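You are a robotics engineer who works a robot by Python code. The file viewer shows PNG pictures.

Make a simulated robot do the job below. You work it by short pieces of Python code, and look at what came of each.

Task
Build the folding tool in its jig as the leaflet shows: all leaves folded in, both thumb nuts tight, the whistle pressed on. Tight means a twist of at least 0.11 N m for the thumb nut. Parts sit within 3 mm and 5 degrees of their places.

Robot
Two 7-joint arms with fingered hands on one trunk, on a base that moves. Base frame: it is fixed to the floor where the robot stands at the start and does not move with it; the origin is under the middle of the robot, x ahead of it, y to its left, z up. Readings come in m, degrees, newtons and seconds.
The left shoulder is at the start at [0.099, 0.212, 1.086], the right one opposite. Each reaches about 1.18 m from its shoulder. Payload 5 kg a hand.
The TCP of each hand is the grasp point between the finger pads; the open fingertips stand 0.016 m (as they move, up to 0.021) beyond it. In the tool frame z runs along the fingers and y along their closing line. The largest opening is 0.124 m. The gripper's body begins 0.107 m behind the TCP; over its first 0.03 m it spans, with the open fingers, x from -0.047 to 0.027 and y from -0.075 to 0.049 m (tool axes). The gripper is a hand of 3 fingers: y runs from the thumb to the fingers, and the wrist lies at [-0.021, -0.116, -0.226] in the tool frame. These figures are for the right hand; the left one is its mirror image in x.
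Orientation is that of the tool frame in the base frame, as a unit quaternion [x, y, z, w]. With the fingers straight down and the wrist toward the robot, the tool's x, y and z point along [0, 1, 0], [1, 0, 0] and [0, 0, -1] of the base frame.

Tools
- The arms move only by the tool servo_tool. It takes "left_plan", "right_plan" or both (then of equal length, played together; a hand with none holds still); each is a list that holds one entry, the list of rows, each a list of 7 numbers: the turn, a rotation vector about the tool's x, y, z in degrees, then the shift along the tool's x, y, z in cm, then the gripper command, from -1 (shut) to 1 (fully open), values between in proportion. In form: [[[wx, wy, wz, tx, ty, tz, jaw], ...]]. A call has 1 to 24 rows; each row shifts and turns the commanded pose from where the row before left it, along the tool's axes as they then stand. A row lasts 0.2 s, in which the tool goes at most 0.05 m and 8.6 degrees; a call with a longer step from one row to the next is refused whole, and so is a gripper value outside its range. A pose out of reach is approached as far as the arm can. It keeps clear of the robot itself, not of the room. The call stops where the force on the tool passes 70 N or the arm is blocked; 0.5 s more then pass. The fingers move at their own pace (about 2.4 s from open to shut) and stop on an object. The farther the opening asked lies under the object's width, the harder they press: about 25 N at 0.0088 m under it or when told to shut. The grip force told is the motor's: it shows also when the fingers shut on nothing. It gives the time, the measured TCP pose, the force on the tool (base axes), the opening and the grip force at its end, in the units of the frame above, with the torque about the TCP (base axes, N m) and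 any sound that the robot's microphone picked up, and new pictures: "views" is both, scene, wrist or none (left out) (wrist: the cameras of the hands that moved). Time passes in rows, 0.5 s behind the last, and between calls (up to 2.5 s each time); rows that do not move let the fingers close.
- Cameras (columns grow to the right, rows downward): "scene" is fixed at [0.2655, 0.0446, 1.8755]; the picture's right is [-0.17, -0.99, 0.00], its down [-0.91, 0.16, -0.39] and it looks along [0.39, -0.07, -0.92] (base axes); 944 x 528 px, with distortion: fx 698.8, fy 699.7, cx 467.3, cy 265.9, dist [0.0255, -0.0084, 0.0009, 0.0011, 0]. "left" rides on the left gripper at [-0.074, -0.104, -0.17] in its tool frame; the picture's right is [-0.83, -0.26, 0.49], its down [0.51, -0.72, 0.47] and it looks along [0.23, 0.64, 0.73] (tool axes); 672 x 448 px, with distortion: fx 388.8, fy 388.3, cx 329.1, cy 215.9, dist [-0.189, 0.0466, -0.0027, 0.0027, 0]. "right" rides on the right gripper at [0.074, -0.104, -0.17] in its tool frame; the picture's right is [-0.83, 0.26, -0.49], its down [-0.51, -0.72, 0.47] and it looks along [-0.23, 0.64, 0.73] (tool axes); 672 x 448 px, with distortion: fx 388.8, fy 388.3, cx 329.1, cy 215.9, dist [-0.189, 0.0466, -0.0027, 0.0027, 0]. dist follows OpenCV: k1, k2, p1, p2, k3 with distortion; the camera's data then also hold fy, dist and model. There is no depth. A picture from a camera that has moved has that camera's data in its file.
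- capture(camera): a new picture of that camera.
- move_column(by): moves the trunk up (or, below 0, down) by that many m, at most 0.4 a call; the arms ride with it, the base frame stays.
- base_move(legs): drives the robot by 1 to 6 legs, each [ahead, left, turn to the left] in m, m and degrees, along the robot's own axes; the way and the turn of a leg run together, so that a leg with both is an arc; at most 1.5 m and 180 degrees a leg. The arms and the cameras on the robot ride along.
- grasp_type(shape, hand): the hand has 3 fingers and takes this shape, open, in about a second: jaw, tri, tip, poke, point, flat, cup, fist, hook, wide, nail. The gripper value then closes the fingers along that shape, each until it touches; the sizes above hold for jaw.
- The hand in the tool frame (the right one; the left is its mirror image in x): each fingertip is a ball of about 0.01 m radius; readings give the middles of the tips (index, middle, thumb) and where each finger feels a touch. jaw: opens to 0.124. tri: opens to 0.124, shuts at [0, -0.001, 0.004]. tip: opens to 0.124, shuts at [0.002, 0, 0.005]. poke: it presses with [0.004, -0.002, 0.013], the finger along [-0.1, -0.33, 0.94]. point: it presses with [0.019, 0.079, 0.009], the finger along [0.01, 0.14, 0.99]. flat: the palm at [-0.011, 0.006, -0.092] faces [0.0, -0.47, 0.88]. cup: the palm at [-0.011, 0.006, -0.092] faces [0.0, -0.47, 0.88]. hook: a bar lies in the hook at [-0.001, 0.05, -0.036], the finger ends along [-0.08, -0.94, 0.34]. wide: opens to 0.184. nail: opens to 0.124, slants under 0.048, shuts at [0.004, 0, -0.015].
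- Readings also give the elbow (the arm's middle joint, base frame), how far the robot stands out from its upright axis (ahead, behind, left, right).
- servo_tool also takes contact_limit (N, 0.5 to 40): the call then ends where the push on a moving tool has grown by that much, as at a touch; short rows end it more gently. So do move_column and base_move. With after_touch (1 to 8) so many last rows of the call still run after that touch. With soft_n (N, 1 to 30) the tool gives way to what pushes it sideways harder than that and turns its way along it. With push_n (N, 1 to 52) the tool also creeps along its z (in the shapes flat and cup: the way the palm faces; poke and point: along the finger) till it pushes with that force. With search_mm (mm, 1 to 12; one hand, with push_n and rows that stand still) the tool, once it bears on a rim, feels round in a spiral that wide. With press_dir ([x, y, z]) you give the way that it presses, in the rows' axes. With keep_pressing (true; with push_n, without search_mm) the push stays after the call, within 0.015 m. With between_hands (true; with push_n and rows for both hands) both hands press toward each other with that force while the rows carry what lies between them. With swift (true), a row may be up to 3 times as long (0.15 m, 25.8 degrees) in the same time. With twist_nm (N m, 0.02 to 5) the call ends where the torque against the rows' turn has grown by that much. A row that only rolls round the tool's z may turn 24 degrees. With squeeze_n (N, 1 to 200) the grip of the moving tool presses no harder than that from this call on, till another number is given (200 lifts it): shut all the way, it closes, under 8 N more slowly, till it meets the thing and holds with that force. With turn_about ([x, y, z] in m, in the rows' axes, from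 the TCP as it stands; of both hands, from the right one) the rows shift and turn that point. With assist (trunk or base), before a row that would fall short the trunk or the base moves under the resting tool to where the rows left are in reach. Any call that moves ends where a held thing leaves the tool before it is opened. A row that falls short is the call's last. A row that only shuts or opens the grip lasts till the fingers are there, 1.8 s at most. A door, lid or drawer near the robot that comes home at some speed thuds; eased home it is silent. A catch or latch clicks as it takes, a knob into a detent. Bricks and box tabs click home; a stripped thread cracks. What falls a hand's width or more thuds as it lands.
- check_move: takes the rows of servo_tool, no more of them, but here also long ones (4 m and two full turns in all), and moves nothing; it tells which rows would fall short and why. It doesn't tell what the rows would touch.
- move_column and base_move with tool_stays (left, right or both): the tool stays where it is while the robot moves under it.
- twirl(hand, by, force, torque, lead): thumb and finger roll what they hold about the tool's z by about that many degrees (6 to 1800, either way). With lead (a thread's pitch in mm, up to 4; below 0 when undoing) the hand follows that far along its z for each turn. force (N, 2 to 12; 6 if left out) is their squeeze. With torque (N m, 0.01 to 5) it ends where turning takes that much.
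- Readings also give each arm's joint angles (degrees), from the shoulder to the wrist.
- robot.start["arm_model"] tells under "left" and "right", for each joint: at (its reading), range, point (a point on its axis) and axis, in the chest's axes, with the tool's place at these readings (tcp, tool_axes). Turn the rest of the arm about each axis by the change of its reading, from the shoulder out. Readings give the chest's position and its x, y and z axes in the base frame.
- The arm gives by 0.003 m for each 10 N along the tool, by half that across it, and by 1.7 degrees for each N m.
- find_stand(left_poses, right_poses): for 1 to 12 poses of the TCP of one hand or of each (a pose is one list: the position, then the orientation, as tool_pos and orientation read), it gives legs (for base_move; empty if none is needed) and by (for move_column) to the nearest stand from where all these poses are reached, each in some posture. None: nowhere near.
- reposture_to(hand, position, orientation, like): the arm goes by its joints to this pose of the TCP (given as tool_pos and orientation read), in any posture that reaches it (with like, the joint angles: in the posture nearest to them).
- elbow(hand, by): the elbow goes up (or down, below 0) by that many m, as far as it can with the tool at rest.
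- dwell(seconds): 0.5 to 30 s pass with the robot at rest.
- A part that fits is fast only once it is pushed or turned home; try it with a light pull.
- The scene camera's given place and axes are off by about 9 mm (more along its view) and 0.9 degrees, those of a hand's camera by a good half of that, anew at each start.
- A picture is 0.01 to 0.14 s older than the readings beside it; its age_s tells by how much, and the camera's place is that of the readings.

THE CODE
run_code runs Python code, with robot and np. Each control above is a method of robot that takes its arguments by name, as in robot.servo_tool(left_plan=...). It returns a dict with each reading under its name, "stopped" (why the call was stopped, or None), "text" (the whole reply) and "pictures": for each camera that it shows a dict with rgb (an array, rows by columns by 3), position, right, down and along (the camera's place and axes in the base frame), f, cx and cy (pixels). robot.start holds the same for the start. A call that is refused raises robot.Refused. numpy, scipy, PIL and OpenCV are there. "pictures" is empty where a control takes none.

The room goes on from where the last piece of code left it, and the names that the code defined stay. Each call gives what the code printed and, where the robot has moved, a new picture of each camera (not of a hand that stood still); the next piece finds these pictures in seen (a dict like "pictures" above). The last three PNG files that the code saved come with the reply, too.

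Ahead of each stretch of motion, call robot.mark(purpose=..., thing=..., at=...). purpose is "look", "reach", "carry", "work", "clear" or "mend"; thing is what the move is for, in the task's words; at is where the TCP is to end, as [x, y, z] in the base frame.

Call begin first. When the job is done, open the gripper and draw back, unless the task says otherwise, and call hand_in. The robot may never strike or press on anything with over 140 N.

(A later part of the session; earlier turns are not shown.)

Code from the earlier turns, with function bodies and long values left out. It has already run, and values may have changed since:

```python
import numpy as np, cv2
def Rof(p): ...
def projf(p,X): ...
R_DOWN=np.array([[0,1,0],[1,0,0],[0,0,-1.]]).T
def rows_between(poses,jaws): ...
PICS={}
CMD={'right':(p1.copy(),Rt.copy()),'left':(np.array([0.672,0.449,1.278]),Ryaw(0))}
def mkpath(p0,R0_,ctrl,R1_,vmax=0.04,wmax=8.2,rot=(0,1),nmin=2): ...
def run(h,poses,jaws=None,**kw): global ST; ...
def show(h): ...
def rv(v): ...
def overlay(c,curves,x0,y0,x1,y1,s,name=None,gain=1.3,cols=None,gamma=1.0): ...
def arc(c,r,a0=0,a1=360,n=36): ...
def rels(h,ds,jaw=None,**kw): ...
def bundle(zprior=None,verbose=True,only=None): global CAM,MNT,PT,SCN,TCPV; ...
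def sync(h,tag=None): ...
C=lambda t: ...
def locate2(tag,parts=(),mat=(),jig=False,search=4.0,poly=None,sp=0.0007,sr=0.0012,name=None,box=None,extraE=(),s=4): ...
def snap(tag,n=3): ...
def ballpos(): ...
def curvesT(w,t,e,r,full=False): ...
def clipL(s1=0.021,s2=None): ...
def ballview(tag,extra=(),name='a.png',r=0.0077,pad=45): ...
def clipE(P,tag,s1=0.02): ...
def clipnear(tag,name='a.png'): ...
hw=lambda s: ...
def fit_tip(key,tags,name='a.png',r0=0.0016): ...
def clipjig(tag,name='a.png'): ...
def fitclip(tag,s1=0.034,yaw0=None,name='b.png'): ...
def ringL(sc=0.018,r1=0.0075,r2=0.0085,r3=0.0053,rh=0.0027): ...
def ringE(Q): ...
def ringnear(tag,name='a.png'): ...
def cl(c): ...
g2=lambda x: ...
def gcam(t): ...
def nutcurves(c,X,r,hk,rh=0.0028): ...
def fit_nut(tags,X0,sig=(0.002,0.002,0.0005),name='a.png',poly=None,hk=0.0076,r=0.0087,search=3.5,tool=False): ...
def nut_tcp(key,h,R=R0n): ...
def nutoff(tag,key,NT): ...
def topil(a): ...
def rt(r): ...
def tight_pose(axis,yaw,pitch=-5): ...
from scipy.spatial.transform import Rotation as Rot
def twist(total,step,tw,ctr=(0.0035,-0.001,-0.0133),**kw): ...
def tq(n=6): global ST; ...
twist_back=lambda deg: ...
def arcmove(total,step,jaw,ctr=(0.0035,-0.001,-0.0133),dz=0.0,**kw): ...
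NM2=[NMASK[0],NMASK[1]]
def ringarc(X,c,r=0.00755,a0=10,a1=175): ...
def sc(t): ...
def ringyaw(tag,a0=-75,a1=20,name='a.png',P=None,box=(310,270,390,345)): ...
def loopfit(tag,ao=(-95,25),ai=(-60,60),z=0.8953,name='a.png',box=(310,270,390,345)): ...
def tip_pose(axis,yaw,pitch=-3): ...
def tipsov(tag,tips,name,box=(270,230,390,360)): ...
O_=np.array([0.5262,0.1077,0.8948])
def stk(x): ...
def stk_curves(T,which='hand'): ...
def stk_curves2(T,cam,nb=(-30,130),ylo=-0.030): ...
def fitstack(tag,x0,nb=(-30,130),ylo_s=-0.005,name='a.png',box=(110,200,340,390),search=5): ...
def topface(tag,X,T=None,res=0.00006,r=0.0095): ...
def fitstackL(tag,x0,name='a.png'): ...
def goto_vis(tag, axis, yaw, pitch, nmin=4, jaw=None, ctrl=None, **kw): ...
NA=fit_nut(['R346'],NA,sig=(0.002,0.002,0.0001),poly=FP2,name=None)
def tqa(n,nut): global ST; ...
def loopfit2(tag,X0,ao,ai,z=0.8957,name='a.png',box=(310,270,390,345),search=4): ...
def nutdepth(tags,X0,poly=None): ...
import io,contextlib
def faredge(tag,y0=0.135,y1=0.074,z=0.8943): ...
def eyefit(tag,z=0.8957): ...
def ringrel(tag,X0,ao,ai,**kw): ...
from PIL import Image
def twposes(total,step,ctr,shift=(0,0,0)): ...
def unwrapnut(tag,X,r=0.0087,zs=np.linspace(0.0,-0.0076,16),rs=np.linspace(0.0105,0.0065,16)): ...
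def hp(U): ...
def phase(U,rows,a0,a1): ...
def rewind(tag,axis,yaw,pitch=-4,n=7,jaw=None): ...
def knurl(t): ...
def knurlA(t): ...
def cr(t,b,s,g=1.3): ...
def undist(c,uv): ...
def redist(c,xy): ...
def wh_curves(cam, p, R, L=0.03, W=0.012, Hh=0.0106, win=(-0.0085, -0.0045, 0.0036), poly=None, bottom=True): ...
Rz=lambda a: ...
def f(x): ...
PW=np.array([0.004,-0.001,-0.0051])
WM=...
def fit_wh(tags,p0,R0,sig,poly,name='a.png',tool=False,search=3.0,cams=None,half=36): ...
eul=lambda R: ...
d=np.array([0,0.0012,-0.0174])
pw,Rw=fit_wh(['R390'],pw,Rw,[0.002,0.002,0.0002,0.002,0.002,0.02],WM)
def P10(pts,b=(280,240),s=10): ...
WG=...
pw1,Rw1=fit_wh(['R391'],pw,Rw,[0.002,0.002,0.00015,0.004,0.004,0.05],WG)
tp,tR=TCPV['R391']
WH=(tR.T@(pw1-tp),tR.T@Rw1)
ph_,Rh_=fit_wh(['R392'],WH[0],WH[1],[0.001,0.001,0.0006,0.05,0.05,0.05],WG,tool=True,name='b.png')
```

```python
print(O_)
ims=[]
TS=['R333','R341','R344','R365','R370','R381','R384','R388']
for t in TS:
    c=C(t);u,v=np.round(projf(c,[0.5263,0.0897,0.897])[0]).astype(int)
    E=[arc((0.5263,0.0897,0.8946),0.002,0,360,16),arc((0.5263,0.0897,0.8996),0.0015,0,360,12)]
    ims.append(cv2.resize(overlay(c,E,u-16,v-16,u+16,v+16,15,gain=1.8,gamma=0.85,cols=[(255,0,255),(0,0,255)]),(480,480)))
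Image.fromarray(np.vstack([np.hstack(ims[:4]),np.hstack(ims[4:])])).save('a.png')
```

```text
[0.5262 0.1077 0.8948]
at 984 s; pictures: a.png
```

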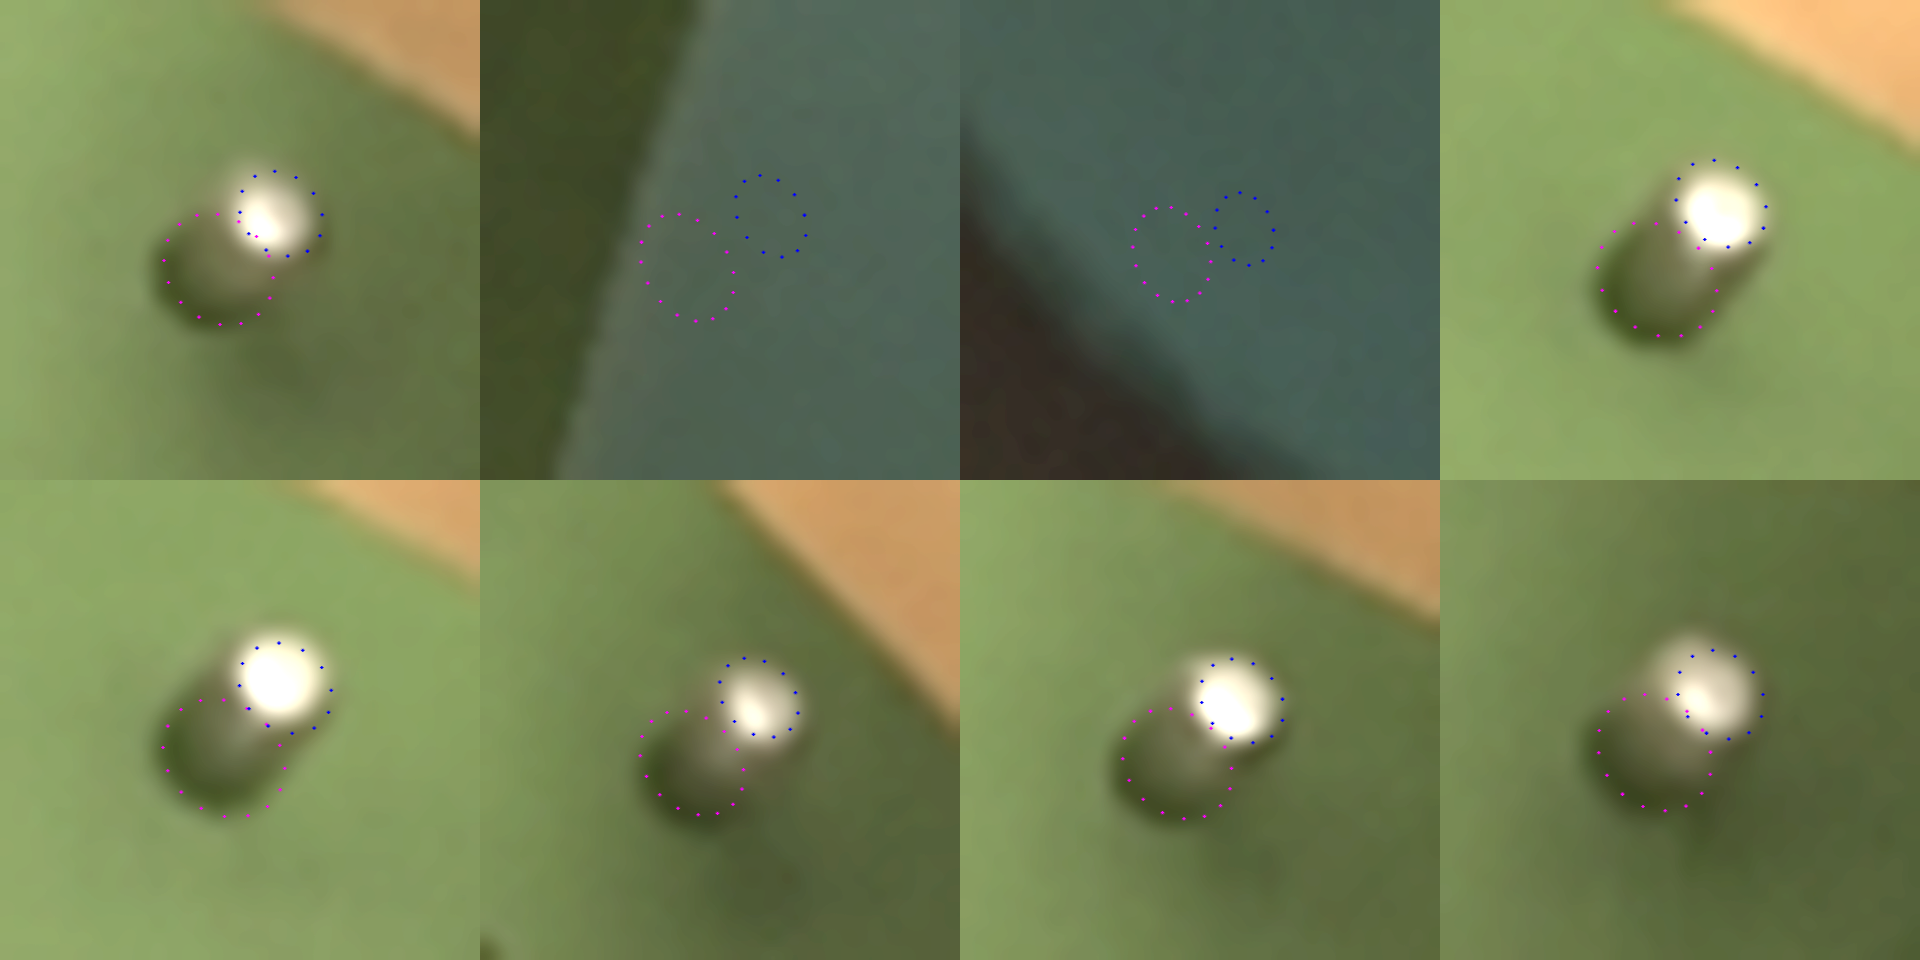

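```python
def rect_top(t,H0=None):
    # leaflet plane from R378's corners, carried over by the camera poses, then refined on the plate's edges
    c=C(t);uv=projf(c,LQ)
    dst=np.array([[100,100],[1702,100],[1702,582],[100,582]],float)
    gx,gy=np.meshgrid(np.arange(0,1800,2.),np.arange(0,680,2.));G=np.c_[gx.ravel(),gy.ravel()]
    for it in range(3):
        H=cv2.getPerspectiveTransform(dst.astype(np.float32),undist(c,uv).astype(np.float32))
        P=cv2.perspectiveTransform(G.reshape(-1,1,2),H).reshape(-1,2);m=redist(c,P).reshape(gx.shape+(2,)).astype(np.float32)
        im=cv2.remap(np.asarray(c['rgb'],np.float32),m[...,0],m[...,1],cv2.INTER_CUBIC)
        if it==2: break
        g=cv2.GaussianBlur(im.mean(2),(0,0),3)
        def edge(pr,lo,hi):
            d=np.abs(np.gradient(pr[lo:hi]));w=np.clip(d-0.6*d.max(),0,None);return 2*(lo+(w*np.arange(hi-lo)).sum()/w.sum())
        xs=np.arange(90,810,20);ys=np.arange(75,270,10)
        T=np.polyfit(2*xs,[edge(g[:,x],15,85) for x in xs],1);B=np.polyfit(2*xs,[edge(g[:,x],258,330) for x in xs],1)
        ys2=[y for y in ys if abs(y-170)>45]
        Lf=np.polyfit(2*np.array(ys2),[edge(g[y],20,85) for y in ys2],1);Rt=np.polyfit(2*np.array(ys2),[edge(g[y],818,880) for y in ys2],1)
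        def X(h,v):
            x=(v[0]*h[1]+v[1])/(1-v[0]*h[0]);return [x,h[0]*x+h[1]]
        q=np.array([X(T,Lf),X(T,Rt),X(B,Rt),X(B,Lf)])
        uv=redist(c,cv2.perspectiveTransform(q.reshape(-1,1,2),H).reshape(-1,2))
    return im
c=C('R378');q=np.array([[1362,260],[1757,457],[1703,592],[1301,406]],float);q=(q+0.5)/7-0.5+[150,0]
xy=undist(c,q);D=np.c_[xy,np.ones(4)]@Rof(c).T;nrm=np.array([-np.cos(np.radians(29)),0,np.sin(np.radians(29))]);P0=np.array([0.76,0,0.851])
LQ=c['position']+D*(((P0-c['position'])@nrm)/(D@nrm))[:,None];print(LQ.round(4))
TT=[]
for t in PICS:
    if not t.startswith('R'): continue
    c=C(t)
    if (LQ[0]-c['position'])@np.array(c['along'])<0.05: continue
    uv=projf(c,LQ)
    if uv.min()<6 or uv[:,0].max()>665 or uv[:,1].max()>440: continue
    if any(cv2.pointPolygonTest(np.float32(NM2[0]),(float(u),float(v)),True)>-8 for u,v in uv): continue
    TT.append((t,round(float(np.linalg.norm(uv[0]-uv[1])))))
print(TT)
```

```text
[[ 0.7907  0.0254  0.9063]
 [ 0.7911 -0.0442  0.9071]
 [ 0.7808 -0.0457  0.8886]
 [ 0.7804  0.025   0.8877]]
[('R2', 51), ('R300', 78), ('R360', 64), ('R363', 63), ('R378', 63), ('R386', 64), ('R387', 64), ('R388', 64)]
at 984 s; pictures: none, as the robot has not moved
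```

```python
RS=[]
for t,_ in TT:
    try: im=rect_top(t)
    except Exception as e: print(t,e);continue
    im=im/np.median(im[5:25].reshape(-1,3),0)
    o=np.clip(im[...,0]-im[...,1]*1.0-0.08,0,None)[120:225,440:640];yy,xx=np.mgrid[120:225,440:640]
    cx=2*(o*xx).sum()/o.sum();cy=2*(o*yy).sum()/o.sum()
    def blob(x0):
        g=im.mean(2)[170-22:170+23,x0-22:x0+23];g=cv2.GaussianBlur(g,(0,0),3);w=np.clip(g-(g[22-8:22+9,22-8:22+9].max()+g.min())/2,0,None);Y,X=np.mgrid[-22:23,-22:23];w=w*(np.hypot(X,Y)<20)
        return 2*(x0+(w*X).sum()/w.sum())
    a,b=blob(225),blob(675)
    print(t,'whistle centroid',round(cx,1),round(cy,1),'posts',round(a,1),round(b,1),'from plate centre',round((cx-901)/10,2),'from post L',round((cx-a)/(b-a)*90,2))
    RS.append(im)
A=np.mean(RS[1:],0)
Image.fromarray(cv2.resize(np.clip((np.maximum(A,0)*1.6)**0.7*255,0,255).astype(np.uint8),None,fx=2,fy=2,interpolation=cv2.INTER_CUBIC)).save('a.png')
pr=(A[...,0]-A[...,1])[160:181].mean(0);print([(2*i,round(float(pr[i]),2)) for i in list(range(450,486,3))+list(range(594,630,3))])
```

```text
R2 whistle centroid 1155.0 332.6 posts 461.1 1325.8 from plate centre 25.4 from post L 72.22
R300 whistle centroid 1136.9 361.2 posts 464.8 1336.4 from plate centre 23.59 from post L 69.4
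R360 whistle centroid 1075.9 342.3 posts 441.7 1340.6 from plate centre 17.49 from post L 63.5
R363 whistle centroid 1075.6 340.5 posts 444.1 1345.1 from plate centre 17.46 from post L 63.08
R378 whistle centroid 1073.7 340.8 posts 443.8 1340.4 from plate centre 17.27 from post L 63.22
R386 whistle centroid 1077.8 341.5 posts 446.9 1344.0 from plate centre 17.68 from post L 63.3
R387 whistle centroid 1075.0 341.8 posts 443.4 1342.3 from plate centre 17.4 from post L 63.23
R388 whistle centroid 1073.0 342.1 posts 445.1 1342.3 from plate centre 17.2 from post L 62.98
[(900, 0.01), (906, 0.02), (912, 0.04), (918, 0.06), (924, 0.08), (930, 0.11), (936, 0.14), (942, 0.17), (948, 0.2), (954, 0.22), (960, 0.25), (966, 0.28), (1188, 0.33), (1194, 0.31), (1200, 0.28), (1206, 0.25), (1212, 0.22), (1218, 0.19), (1224, 0.17), (1230, 0.14), (1236, 0.12), (1242, 0.09), (1248, 0.08), (1254, 0.06)]
at 984 s; pictures: a.png
```

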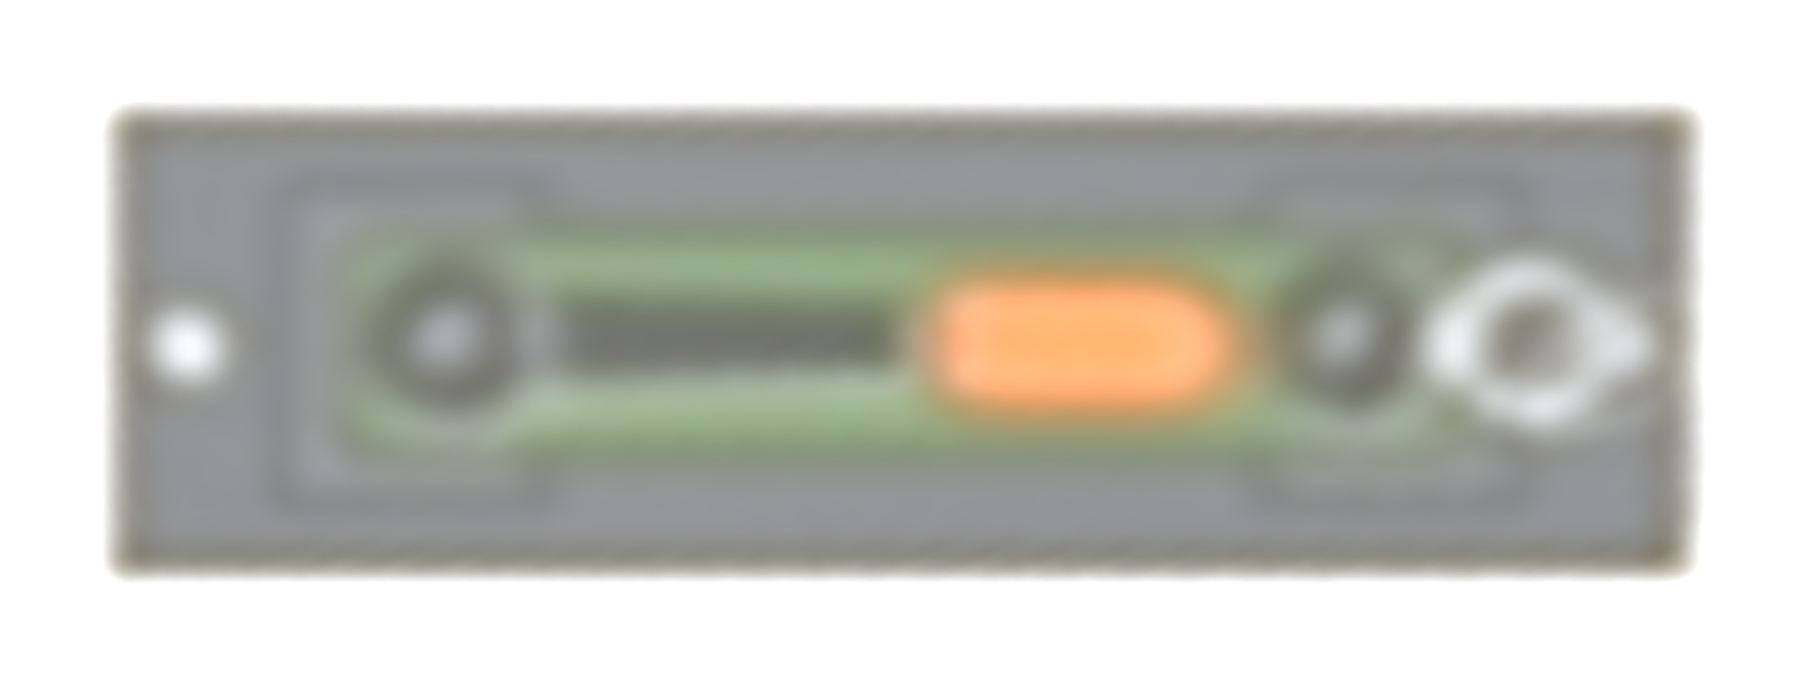

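```python
WH=(ph_.copy(),Rh_.copy())
ypr=lambda R:Rot.from_matrix(R@R_DOWN.T).as_euler('ZYX',degrees=True).round(1)
STUD=np.array([0.52635,0.0900,0.8946])
def hand_for_wh(p,yaw,WH):
    R=Rz(np.radians(yaw))@WH[1].T;return np.array(p)-R@WH[0],R
pt,Rt=hand_for_wh(STUD+[0,0,0.0105],-90.3,WH);print(pt,ypr(Rt))
p0,R0_=CMD['right']
ps=mkpath(p0,R0_,[p0+[0,0,0.04],p0+[-0.03,0.03,0.085],pt+[0.01,-0.01,0.05],pt+[0,0,0.03],pt],Rt,0.025,7.5,(0.05,0.85),4)
print(len(ps))
for p,R in ps: print((p+R@WH[0]).round(4),ypr(R))
r=robot.check_move(right_plan=[rows_between(ps,[-1]*(len(ps)-1))]);print(r['text'])
```

```text
[0.5272 0.0865 0.9023] [-6.6 -8.   3. ]
22
[ 0.6697 -0.0732  0.8661] [98. -7.  0.]
[ 0.6697 -0.0732  0.8674] [98. -7.  0.]
[ 0.6695 -0.0729  0.8713] [96.7 -7.   0. ]
[ 0.6685 -0.0718  0.8778] [92.5 -7.2  0.1]
[ 0.666  -0.0689  0.8864] [85.6 -7.4  0.2]
[ 0.6613 -0.0636  0.8963] [78.3 -7.6  0.3]
[ 0.6541 -0.0555  0.9063] [71.  -7.8  0.5]
[ 0.6443 -0.0445  0.9157] [63.7 -7.9  0.7]
[ 0.6325 -0.0313  0.9238] [56.3 -8.1  0.9]
[ 0.6202 -0.0173  0.93  ] [49.  -8.2  1.2]
[ 0.6076 -0.003   0.9347] [41.7 -8.3  1.4]
[0.5949 0.0115 0.938 ] [34.3 -8.3  1.7]
[0.5822 0.0261 0.9399] [27.  -8.3  1.9]
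[0.5694 0.0407 0.9405] [19.7 -8.3  2.2]
[0.5568 0.0552 0.9393] [12.3 -8.2  2.4]
[0.5458 0.0679 0.9364] [ 5.  -8.2  2.7]
[0.537  0.0781 0.9315] [-1.7 -8.1  2.9]
[0.5307 0.0853 0.9247] [-5.6 -8.   3. ]
[0.5275 0.0888 0.9168] [-6.6 -8.   3. ]
[0.5265 0.0898 0.9104] [-6.6 -8.   3. ]
[0.5264 0.09   0.9064] [-6.6 -8.   3. ]
[0.5264 0.09   0.9051] [-6.6 -8.   3. ]
every row is in reach
right fingertips at the last pose, as now bent (base frame): [[0.539, 0.091, 0.919], [0.513, 0.072, 0.972], [0.511, 0.091, 0.917]]
at 984 s; pictures: scene
```

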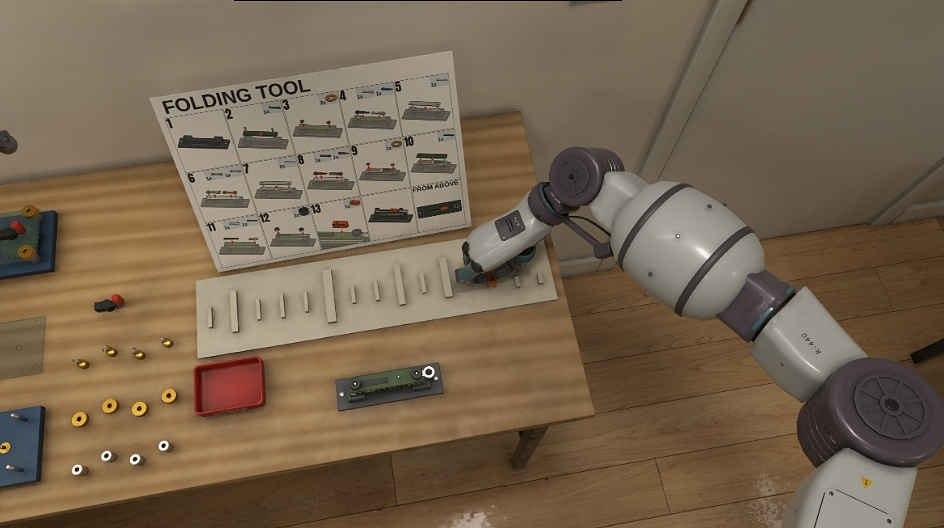

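```python
pt,Rt=hand_for_wh(STUD+[0,0.0005,0.011],-90.3,WH)
ps=mkpath(p0,R0_,[p0+[0,0,0.04],p0+[-0.03,0.03,0.08],pt+[0.01,-0.01,0.045],pt+[0,0,0.028],pt],Rt,0.025,7.5,(0.05,0.85),4)
robot.mark(purpose='carry',thing='whistle',at=[0.5272,0.0865,0.8918])
run('right',ps,-1)
show('right')
snap('R393')
tp,tR,_=locate2('R393',mat=(0,),jig=True,poly=WM+[[(300,265),(370,265),(370,312),(300,312)]],name='a.png',box=(60,150,420,420),s=4)
ph_,Rh_=fit_wh(['R393'],WH[0],WH[1],[0.001,0.001,0.0006,0.05,0.05,0.05],WG,tool=True,name='b.png')
print('in hand',ph_,eul(Rh_), 'change',((ph_-WH[0])*1000).round(2),np.degrees(Rot.from_matrix(WH[1].T@Rh_).as_rotvec()).round(1))
print('world',tp+tR@ph_,eul(tR@Rh_))
print('nut a',fit_nut(['R393'],NA,name=None))
```

```text
t 988.8 right [0.527  0.0876 0.9028] -cmd mm [-0.2  0.6 -0. ] ypr [-6.87 -7.95  2.92] F [-0.3, -0.4, 0.3] T [0.0, -0.01, 0.01] open 0.007 grip 7.7
   q [126.9, 36.9, -106.1, 130.3, 40.4, -86.0, 107.9] elbow [0.3694, -0.3589, 1.2069] tips [[0.0059, 0.0125, -0.0152], [-0.0127, -0.0033, -0.0707], [0.0043, -0.015, -0.0171]]
    ['right_touch: [[0.0031, 0.0046, -0.01], -, [0.0017, -0.0077, -0.0089]]', "right joints allow a turn about the tool's z of: [70.0, -70.0]"]
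edge rms px 0.11 med 0.07 n 160 used 153
R393 tcp [0.5272 0.087  0.9028] d [ 0.15 -0.6   0.04  0.02  0.04 -0.04]
edge rms px 0.21 med 0.10 n 57 used 56
in hand [ 0.0041 -0.0013 -0.0024] [177.    2.1 173.6] change [ 0.64 -0.43  0.33] [ 1.7  0.4 -3.2]
world [0.526  0.0912 0.9052] [-93.8   0.4   1.7]
edge rms px 0.21 med 0.15 n 60 used 52
nut a [0.5267 0.153  0.9048]
at 989 s; pictures: scene, right, a.png, b.png
```

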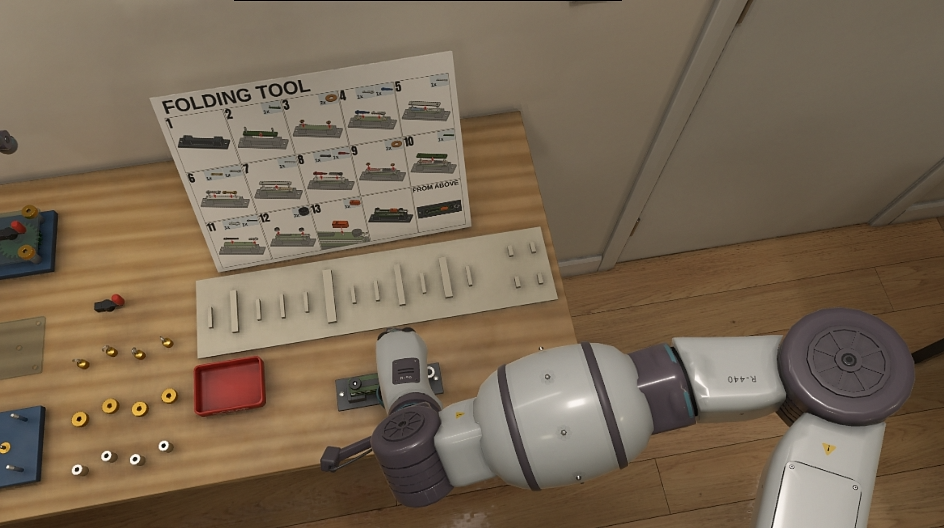

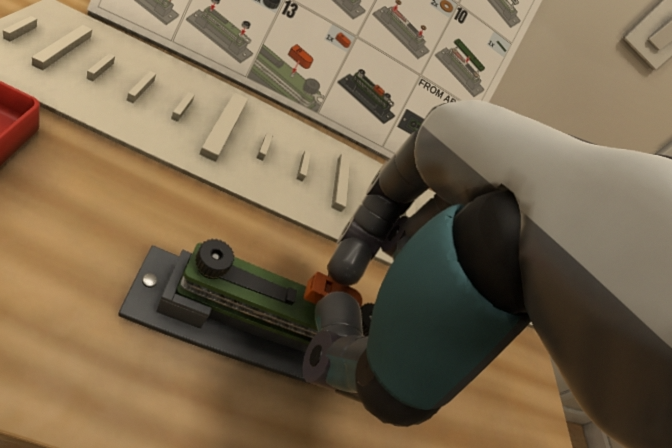

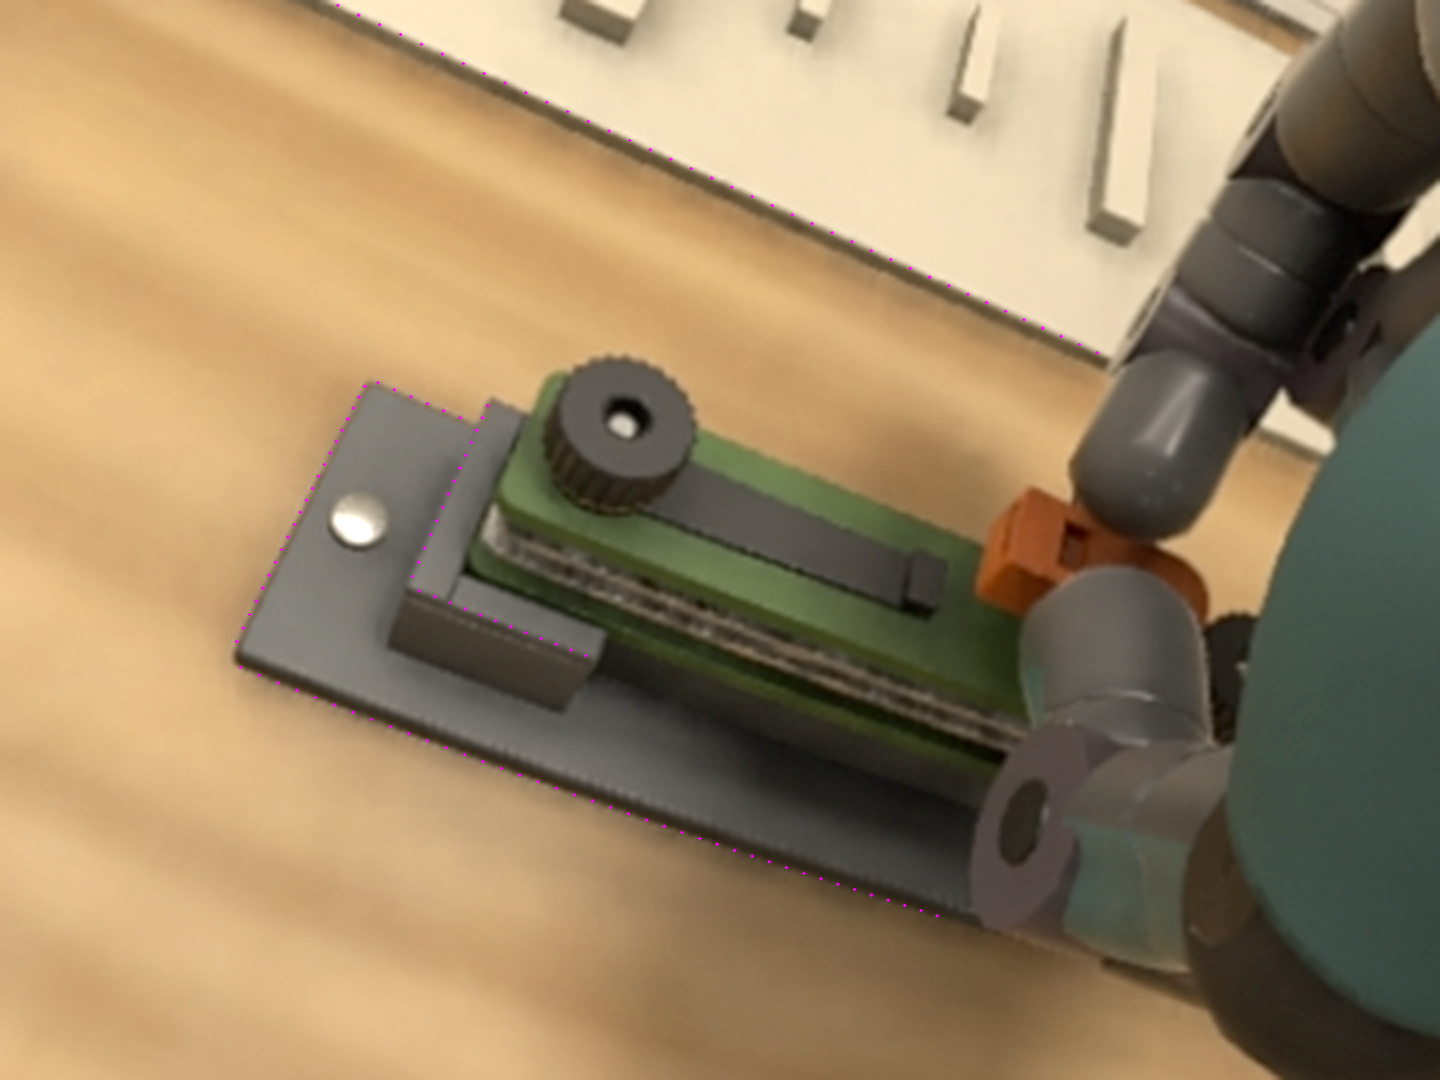

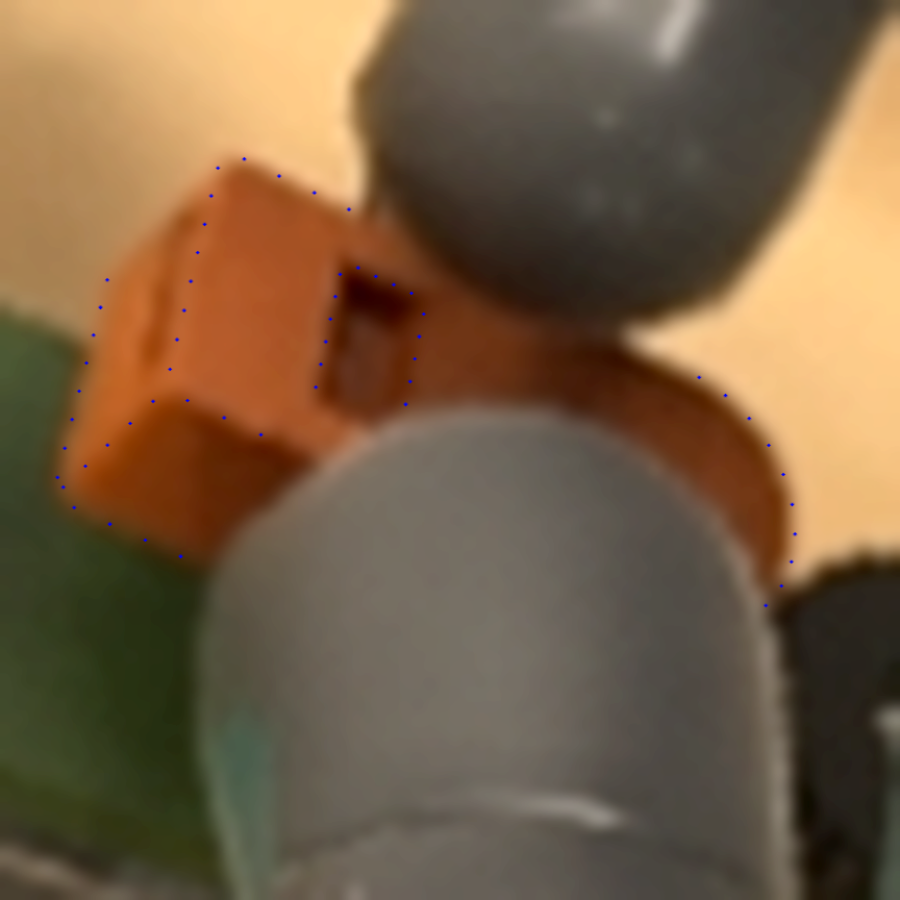

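```python
WH=(ph_.copy(),Rh_.copy())
def wh_move(tag,WH,ptarget,yaw,n=4,frac=1.0,**kw):
    tp,tR=TCPV[tag];p0,R0_=CMD['right'];cw=tp+tR@WH[0];Rw=tR@WH[1]
    w=Rot.from_matrix(Rz(np.radians(yaw))@Rw.T).as_rotvec()*np.array([frac,frac,1.0]);c0=p0+R0_@WH[0];d=np.array(ptarget)-cw;ps=[]
    print('shift mm',(d*1000).round(1),'turn',np.degrees(w).round(1))
    for i in range(n+1):
        k=i/n;k2=min(1,1.4*k);Ri=rv(w*k2)@R0_;ps.append((c0+d*np.array([k2,k2,k])-Ri@WH[0],Ri))
    return run('right',ps,-1,**kw)
def wh_look(tag,WH,name='b.png'):
    snap(tag)
    with contextlib.redirect_stdout(io.StringIO()):
        tp,tR,_=locate2(tag,mat=(0,),jig=True,poly=WM+[[(300,265),(370,265),(370,312),(300,312)]])
        Xa=fit_nut([tag],NA,name=None)
    p_,R_=fit_wh([tag],WH[0],WH[1],[0.001,0.001,0.0005,0.05,0.05,0.05],WG,tool=True,name=name)
    print('tcp',tp,ypr(tR),'in hand',p_,eul(R_),'change',((p_-WH[0])*1000).round(2),np.degrees(Rot.from_matrix(WH[1].T@R_).as_rotvec()).round(1))
    print('world',(tp+tR@p_).round(5),eul(tR@R_),'nut a',Xa.round(4))
    return p_,R_
wh_move('R393',WH,STUD+[0,0,0.0068],-90.3,frac=0.6)
show('right')
WH=wh_look('R394',WH)
```

```text
shift mm [ 0.3 -1.2 -3.8] turn [-0.2  1.   3.5]
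t 990.0 right [0.5282 0.0864 0.8994] -cmd mm [0.5 0.5 0.4] ypr [-3.34 -6.89  2.96] F [-0.4, -0.4, 1.4] T [0.01, -0.02, 0.0] open 0.007 grip 7.8
   q [126.7, 38.3, -106.2, 130.0, 40.4, -82.2, 104.1] elbow [0.3644, -0.3671, 1.2053] tips [[0.0059, 0.0125, -0.0152], [-0.0127, -0.0033, -0.0707], [0.0043, -0.015, -0.0171]]
    ['right_touch: [[0.0029, 0.0055, -0.0106], -, [0.0011, -0.0076, -0.0095]]', "right joints allow a turn about the tool's z of: [80.0, -70.0]"]
edge rms px 0.19 med 0.10 n 61 used 60
tcp [0.5285 0.0857 0.8983] [-3.3 -6.9  2.9] in hand [ 0.0041 -0.0012 -0.0023] [177.    2.1 173.7] change [-0.01  0.09  0.13] [ 0.1  0.1 -0. ]
world [0.5273 0.0897 0.9006] [-90.3   0.5   0.7] nut a [0.5267 0.153  0.905 ]
at 990 s; pictures: scene, right, b.png
```

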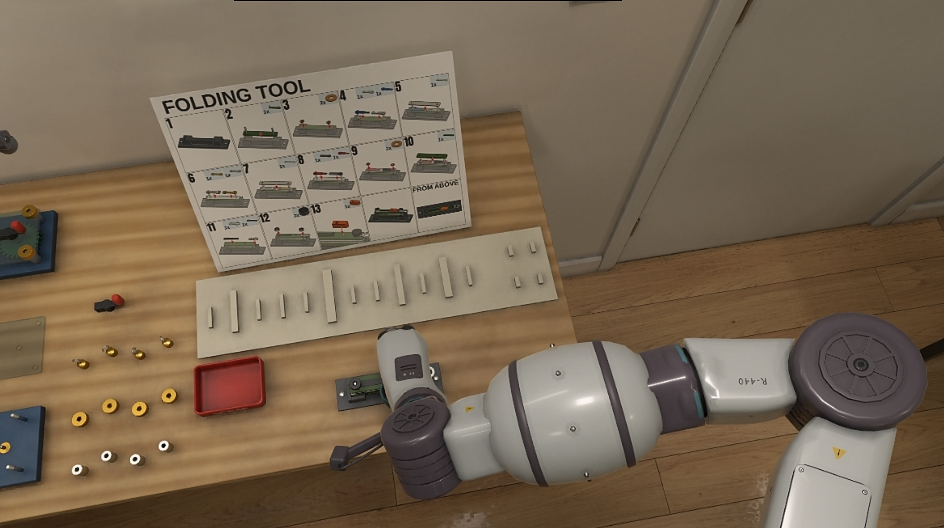

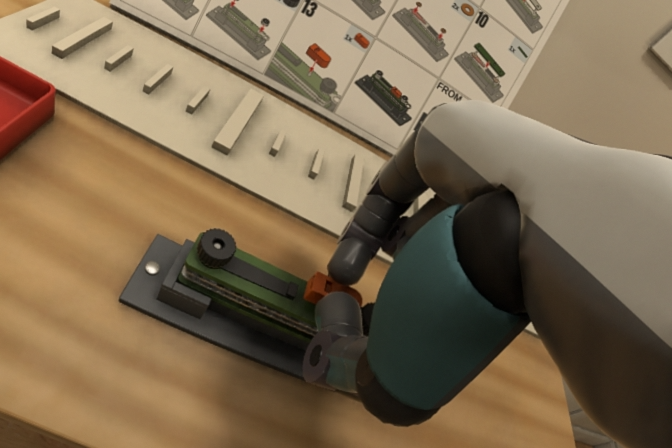

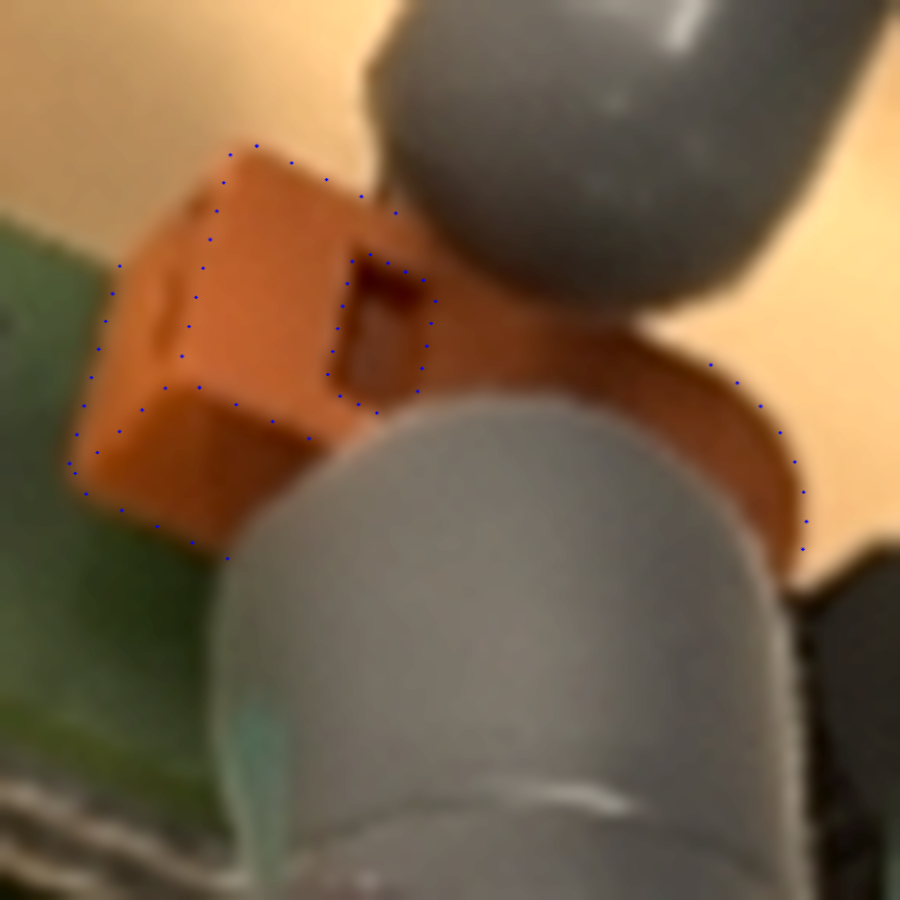

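```python
WH=(np.array([0.0042,-0.0013,-0.0025]),WH[1])
rels('right',[(-0.0004,0.0001,0),(-0.0008,0.0002,0)],jaw=-1)
show('right')
_=wh_look('R395',WH)
```

```text
t 990.5 right [0.5267 0.0856 0.8984] -cmd mm [-0.2 -0.5 -0.6] ypr [-3.34 -6.89  2.96] F [0.4, 1.1, -0.5] T [0.02, 0.04, 0.03] open 0.007 grip 7.8
   q [126.6, 38.3, -106.2, 130.2, 40.4, -82.3, 104.2] elbow [0.3644, -0.3671, 1.2053] tips [[0.0059, 0.0125, -0.0152], [-0.0127, -0.0033, -0.0707], [0.0043, -0.015, -0.0171]]
    ['right_touch: [[0.0031, 0.0053, -0.0104], -, [0.0013, -0.006, -0.0089]]', "right joints allow a turn about the tool's z of: [70.0, -70.0]"]
edge rms px 0.18 med 0.10 n 61 used 59
tcp [0.5276 0.0856 0.8983] [-3.3 -6.9  2.9] in hand [ 0.0042 -0.0012 -0.0023] [177.    2.  173.7] change [-0.04  0.07  0.18] [-0.   0.1  0.1]
world [0.5263 0.0897 0.9006] [-90.2   0.6   0.7] nut a [0.5267 0.153  0.9049]
at 991 s; pictures: scene, b.png
```

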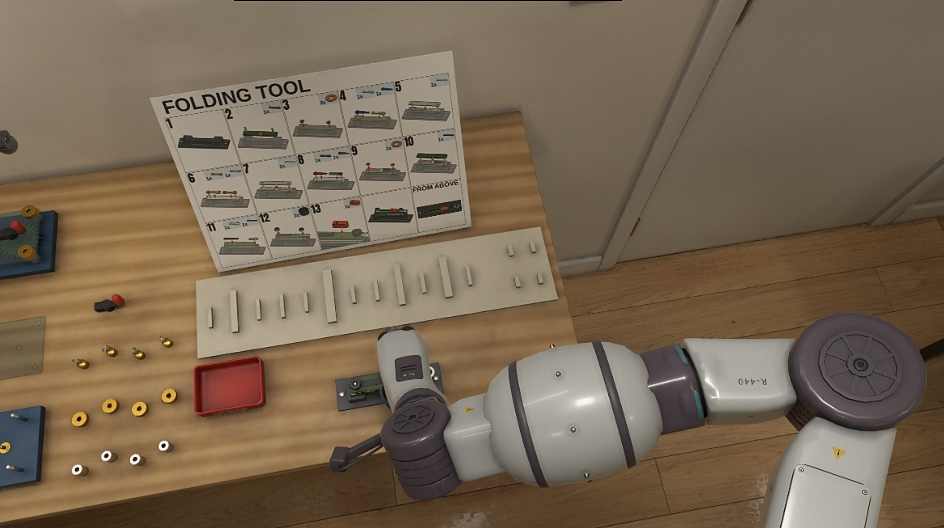

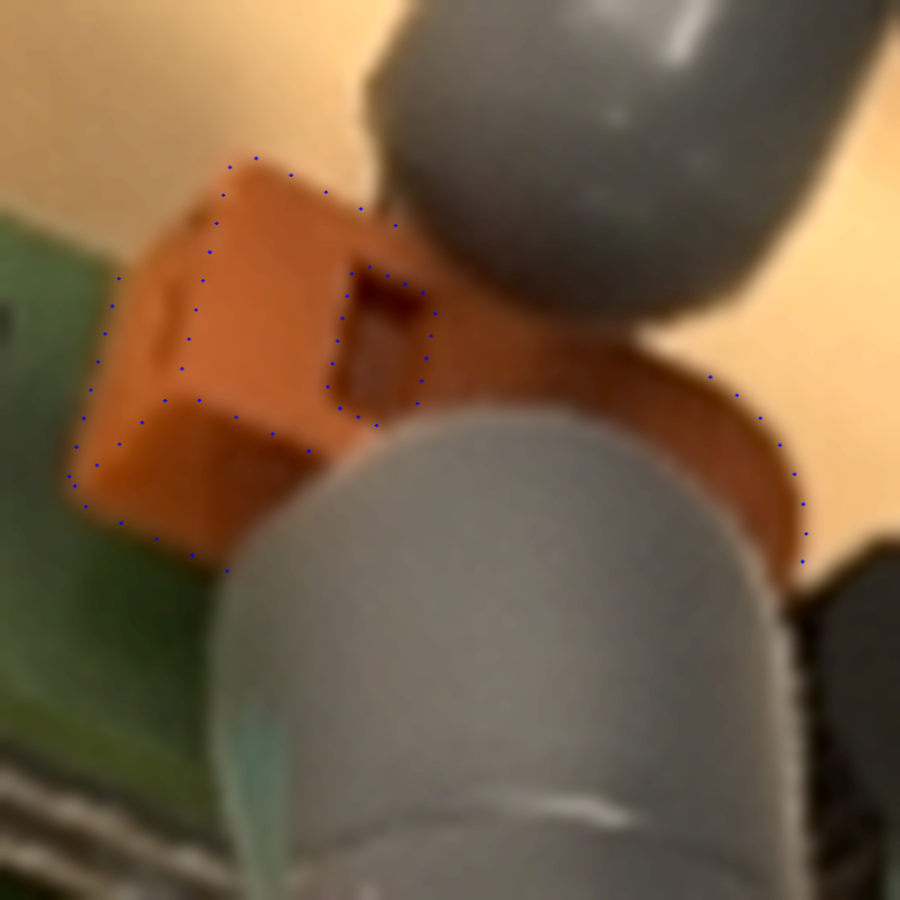

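```python
rels('right',[(0,0.0001*min(i,2),-0.0007*i) for i in range(1,10)],jaw=-1,contact_limit=2.0)
show('right')
_=wh_look('R396',WH)
```

```text
!! stopped in row 5 (right hand): the force on the tool changed by as much as was asked; the commanded pose now lies on the row's line, as far along as the tool got []
t 991.9 right [0.5277 0.0865 0.8958] -cmd mm [0.8 0.2 3.1] ypr [-3.34 -6.89  2.96] F [0.3, -1.0, 0.3] T [0.05, -0.01, -0.03] open 0.0068 grip 8.4
   q [126.4, 38.2, -106.2, 130.1, 40.2, -82.4, 104.3] elbow [0.3637, -0.3692, 1.2042] tips [[0.0049, 0.0119, -0.0143], [-0.0127, -0.0033, -0.0707], [0.0041, -0.014, -0.0168]]
    ['right_touch: [[0.0004, 0.0049, -0.0073], -, [-0.0009, -0.0068, -0.0079]]', "right joints allow a turn about the tool's z of: [70.0, -70.0]", "stopped in row 5 (right hand): the force on the tool changed by as much as was asked; the commanded pose now lies on the row's line, as far along as the tool got"]
edge rms px 0.17 med 0.14 n 61 used 54
tcp [0.5274 0.0863 0.8963] [-3.4 -6.9  3. ] in hand [ 0.004  -0.0012 -0.0023] [ 178.2    7.  -179. ] change [-0.19  0.07  0.22] [ 7.2 -4.9 -1.4]
world [0.5261 0.0903 0.8986] [-92.1  -4.2   8. ] nut a [0.5266 0.153  0.9049]
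at 992 s; pictures: scene, b.png
```

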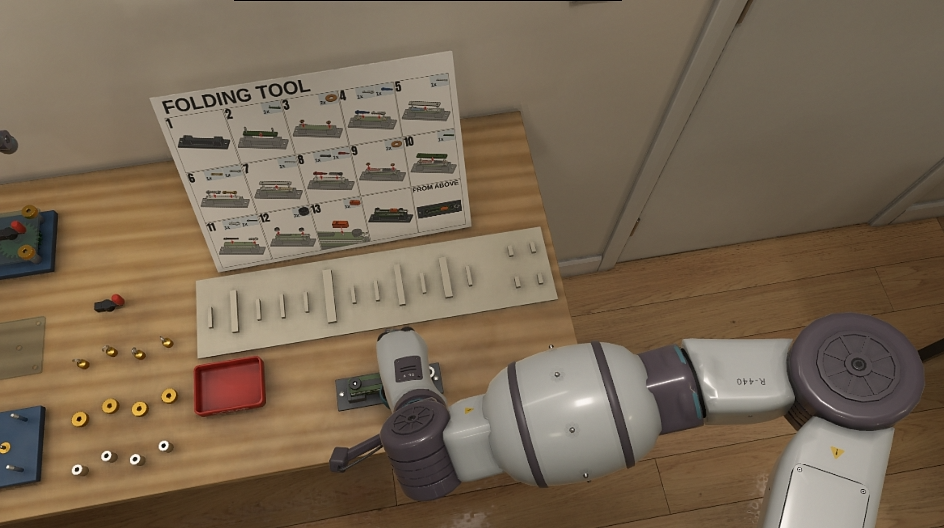

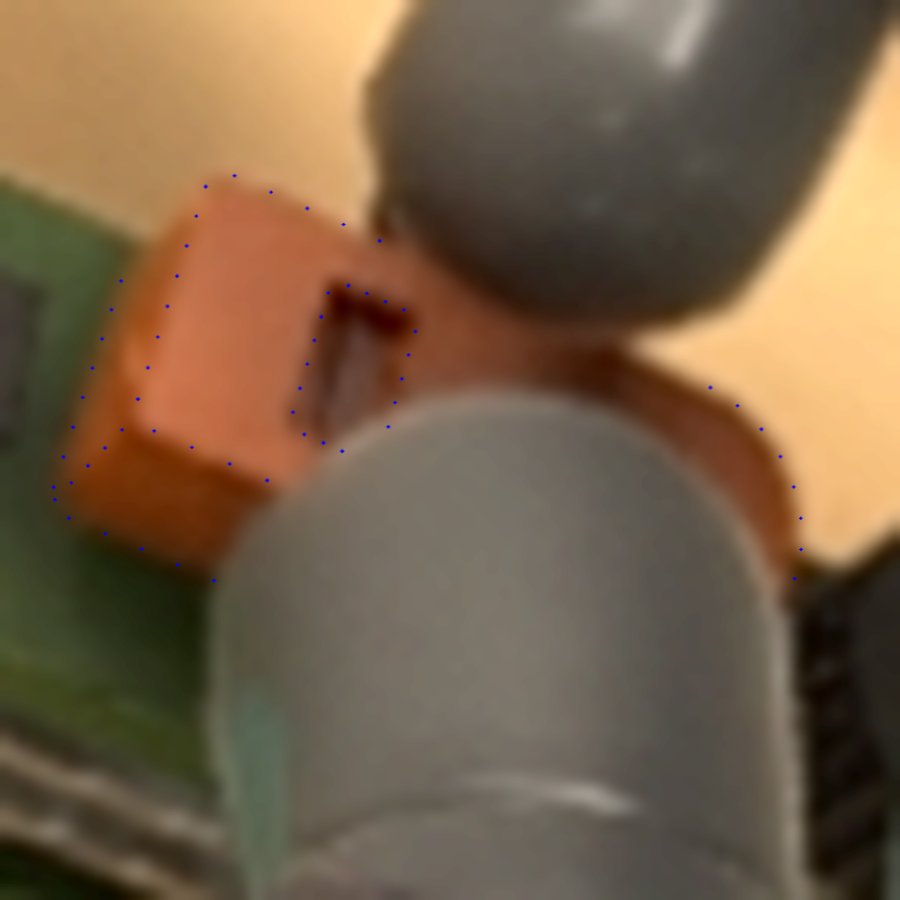

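```python
WH1=_
sync('right')
robot.mark(purpose='mend',thing='whistle',at=[0.5284,0.0856,0.8973])
d=np.array([0.0009,-0.0007,0.0012])
rels('right',[d*[0.2,0.2,0.7],d*[0.7,0.7,1],d,d,d],jaw=-1,squeeze_n=16)
show('right')
WH2=wh_look('R397',(np.array([0.0043,-0.0016,-0.003]),WH1[1]))
```

```text
t 993.2 right [0.5274 0.0867 0.8976] -cmd mm [-1.2  0.9  0.6] ypr [-3.34 -6.89  2.96] F [0.6, -0.2, -0.9] T [0.0, 0.03, -0.02] open 0.0045 grip 15.6
   q [126.4, 38.3, -106.1, 130.0, 40.2, -82.3, 104.2] elbow [0.3635, -0.3695, 1.2053] tips [[0.0059, 0.0119, -0.0139], [-0.0127, -0.0033, -0.0707], [0.0031, -0.0145, -0.0173]]
    ['left_mean force: [-0.16, -0.2, 0.13]', 'right_mean force: [-0.63, -0.46, 0.16]', 'right_touch: [[0.0, 0.0054, -0.006], -, [0.0022, -0.0075, -0.007]]', "right joints allow a turn about the tool's z of: [70.0, -70.0]"]
edge rms px 0.19 med 0.12 n 62 used 57
tcp [0.5282 0.0862 0.8969] [-3.3 -6.9  2.9] in hand [ 0.0041 -0.002  -0.0026] [174.6   7.6 179.5] change [-0.17 -0.45  0.38] [-1.1 -0.6  3.6]
world [0.526  0.0903 0.8995] [-88.6  -5.3   6.6] nut a [0.5266 0.153  0.905 ]
at 993 s; pictures: scene, b.png
```

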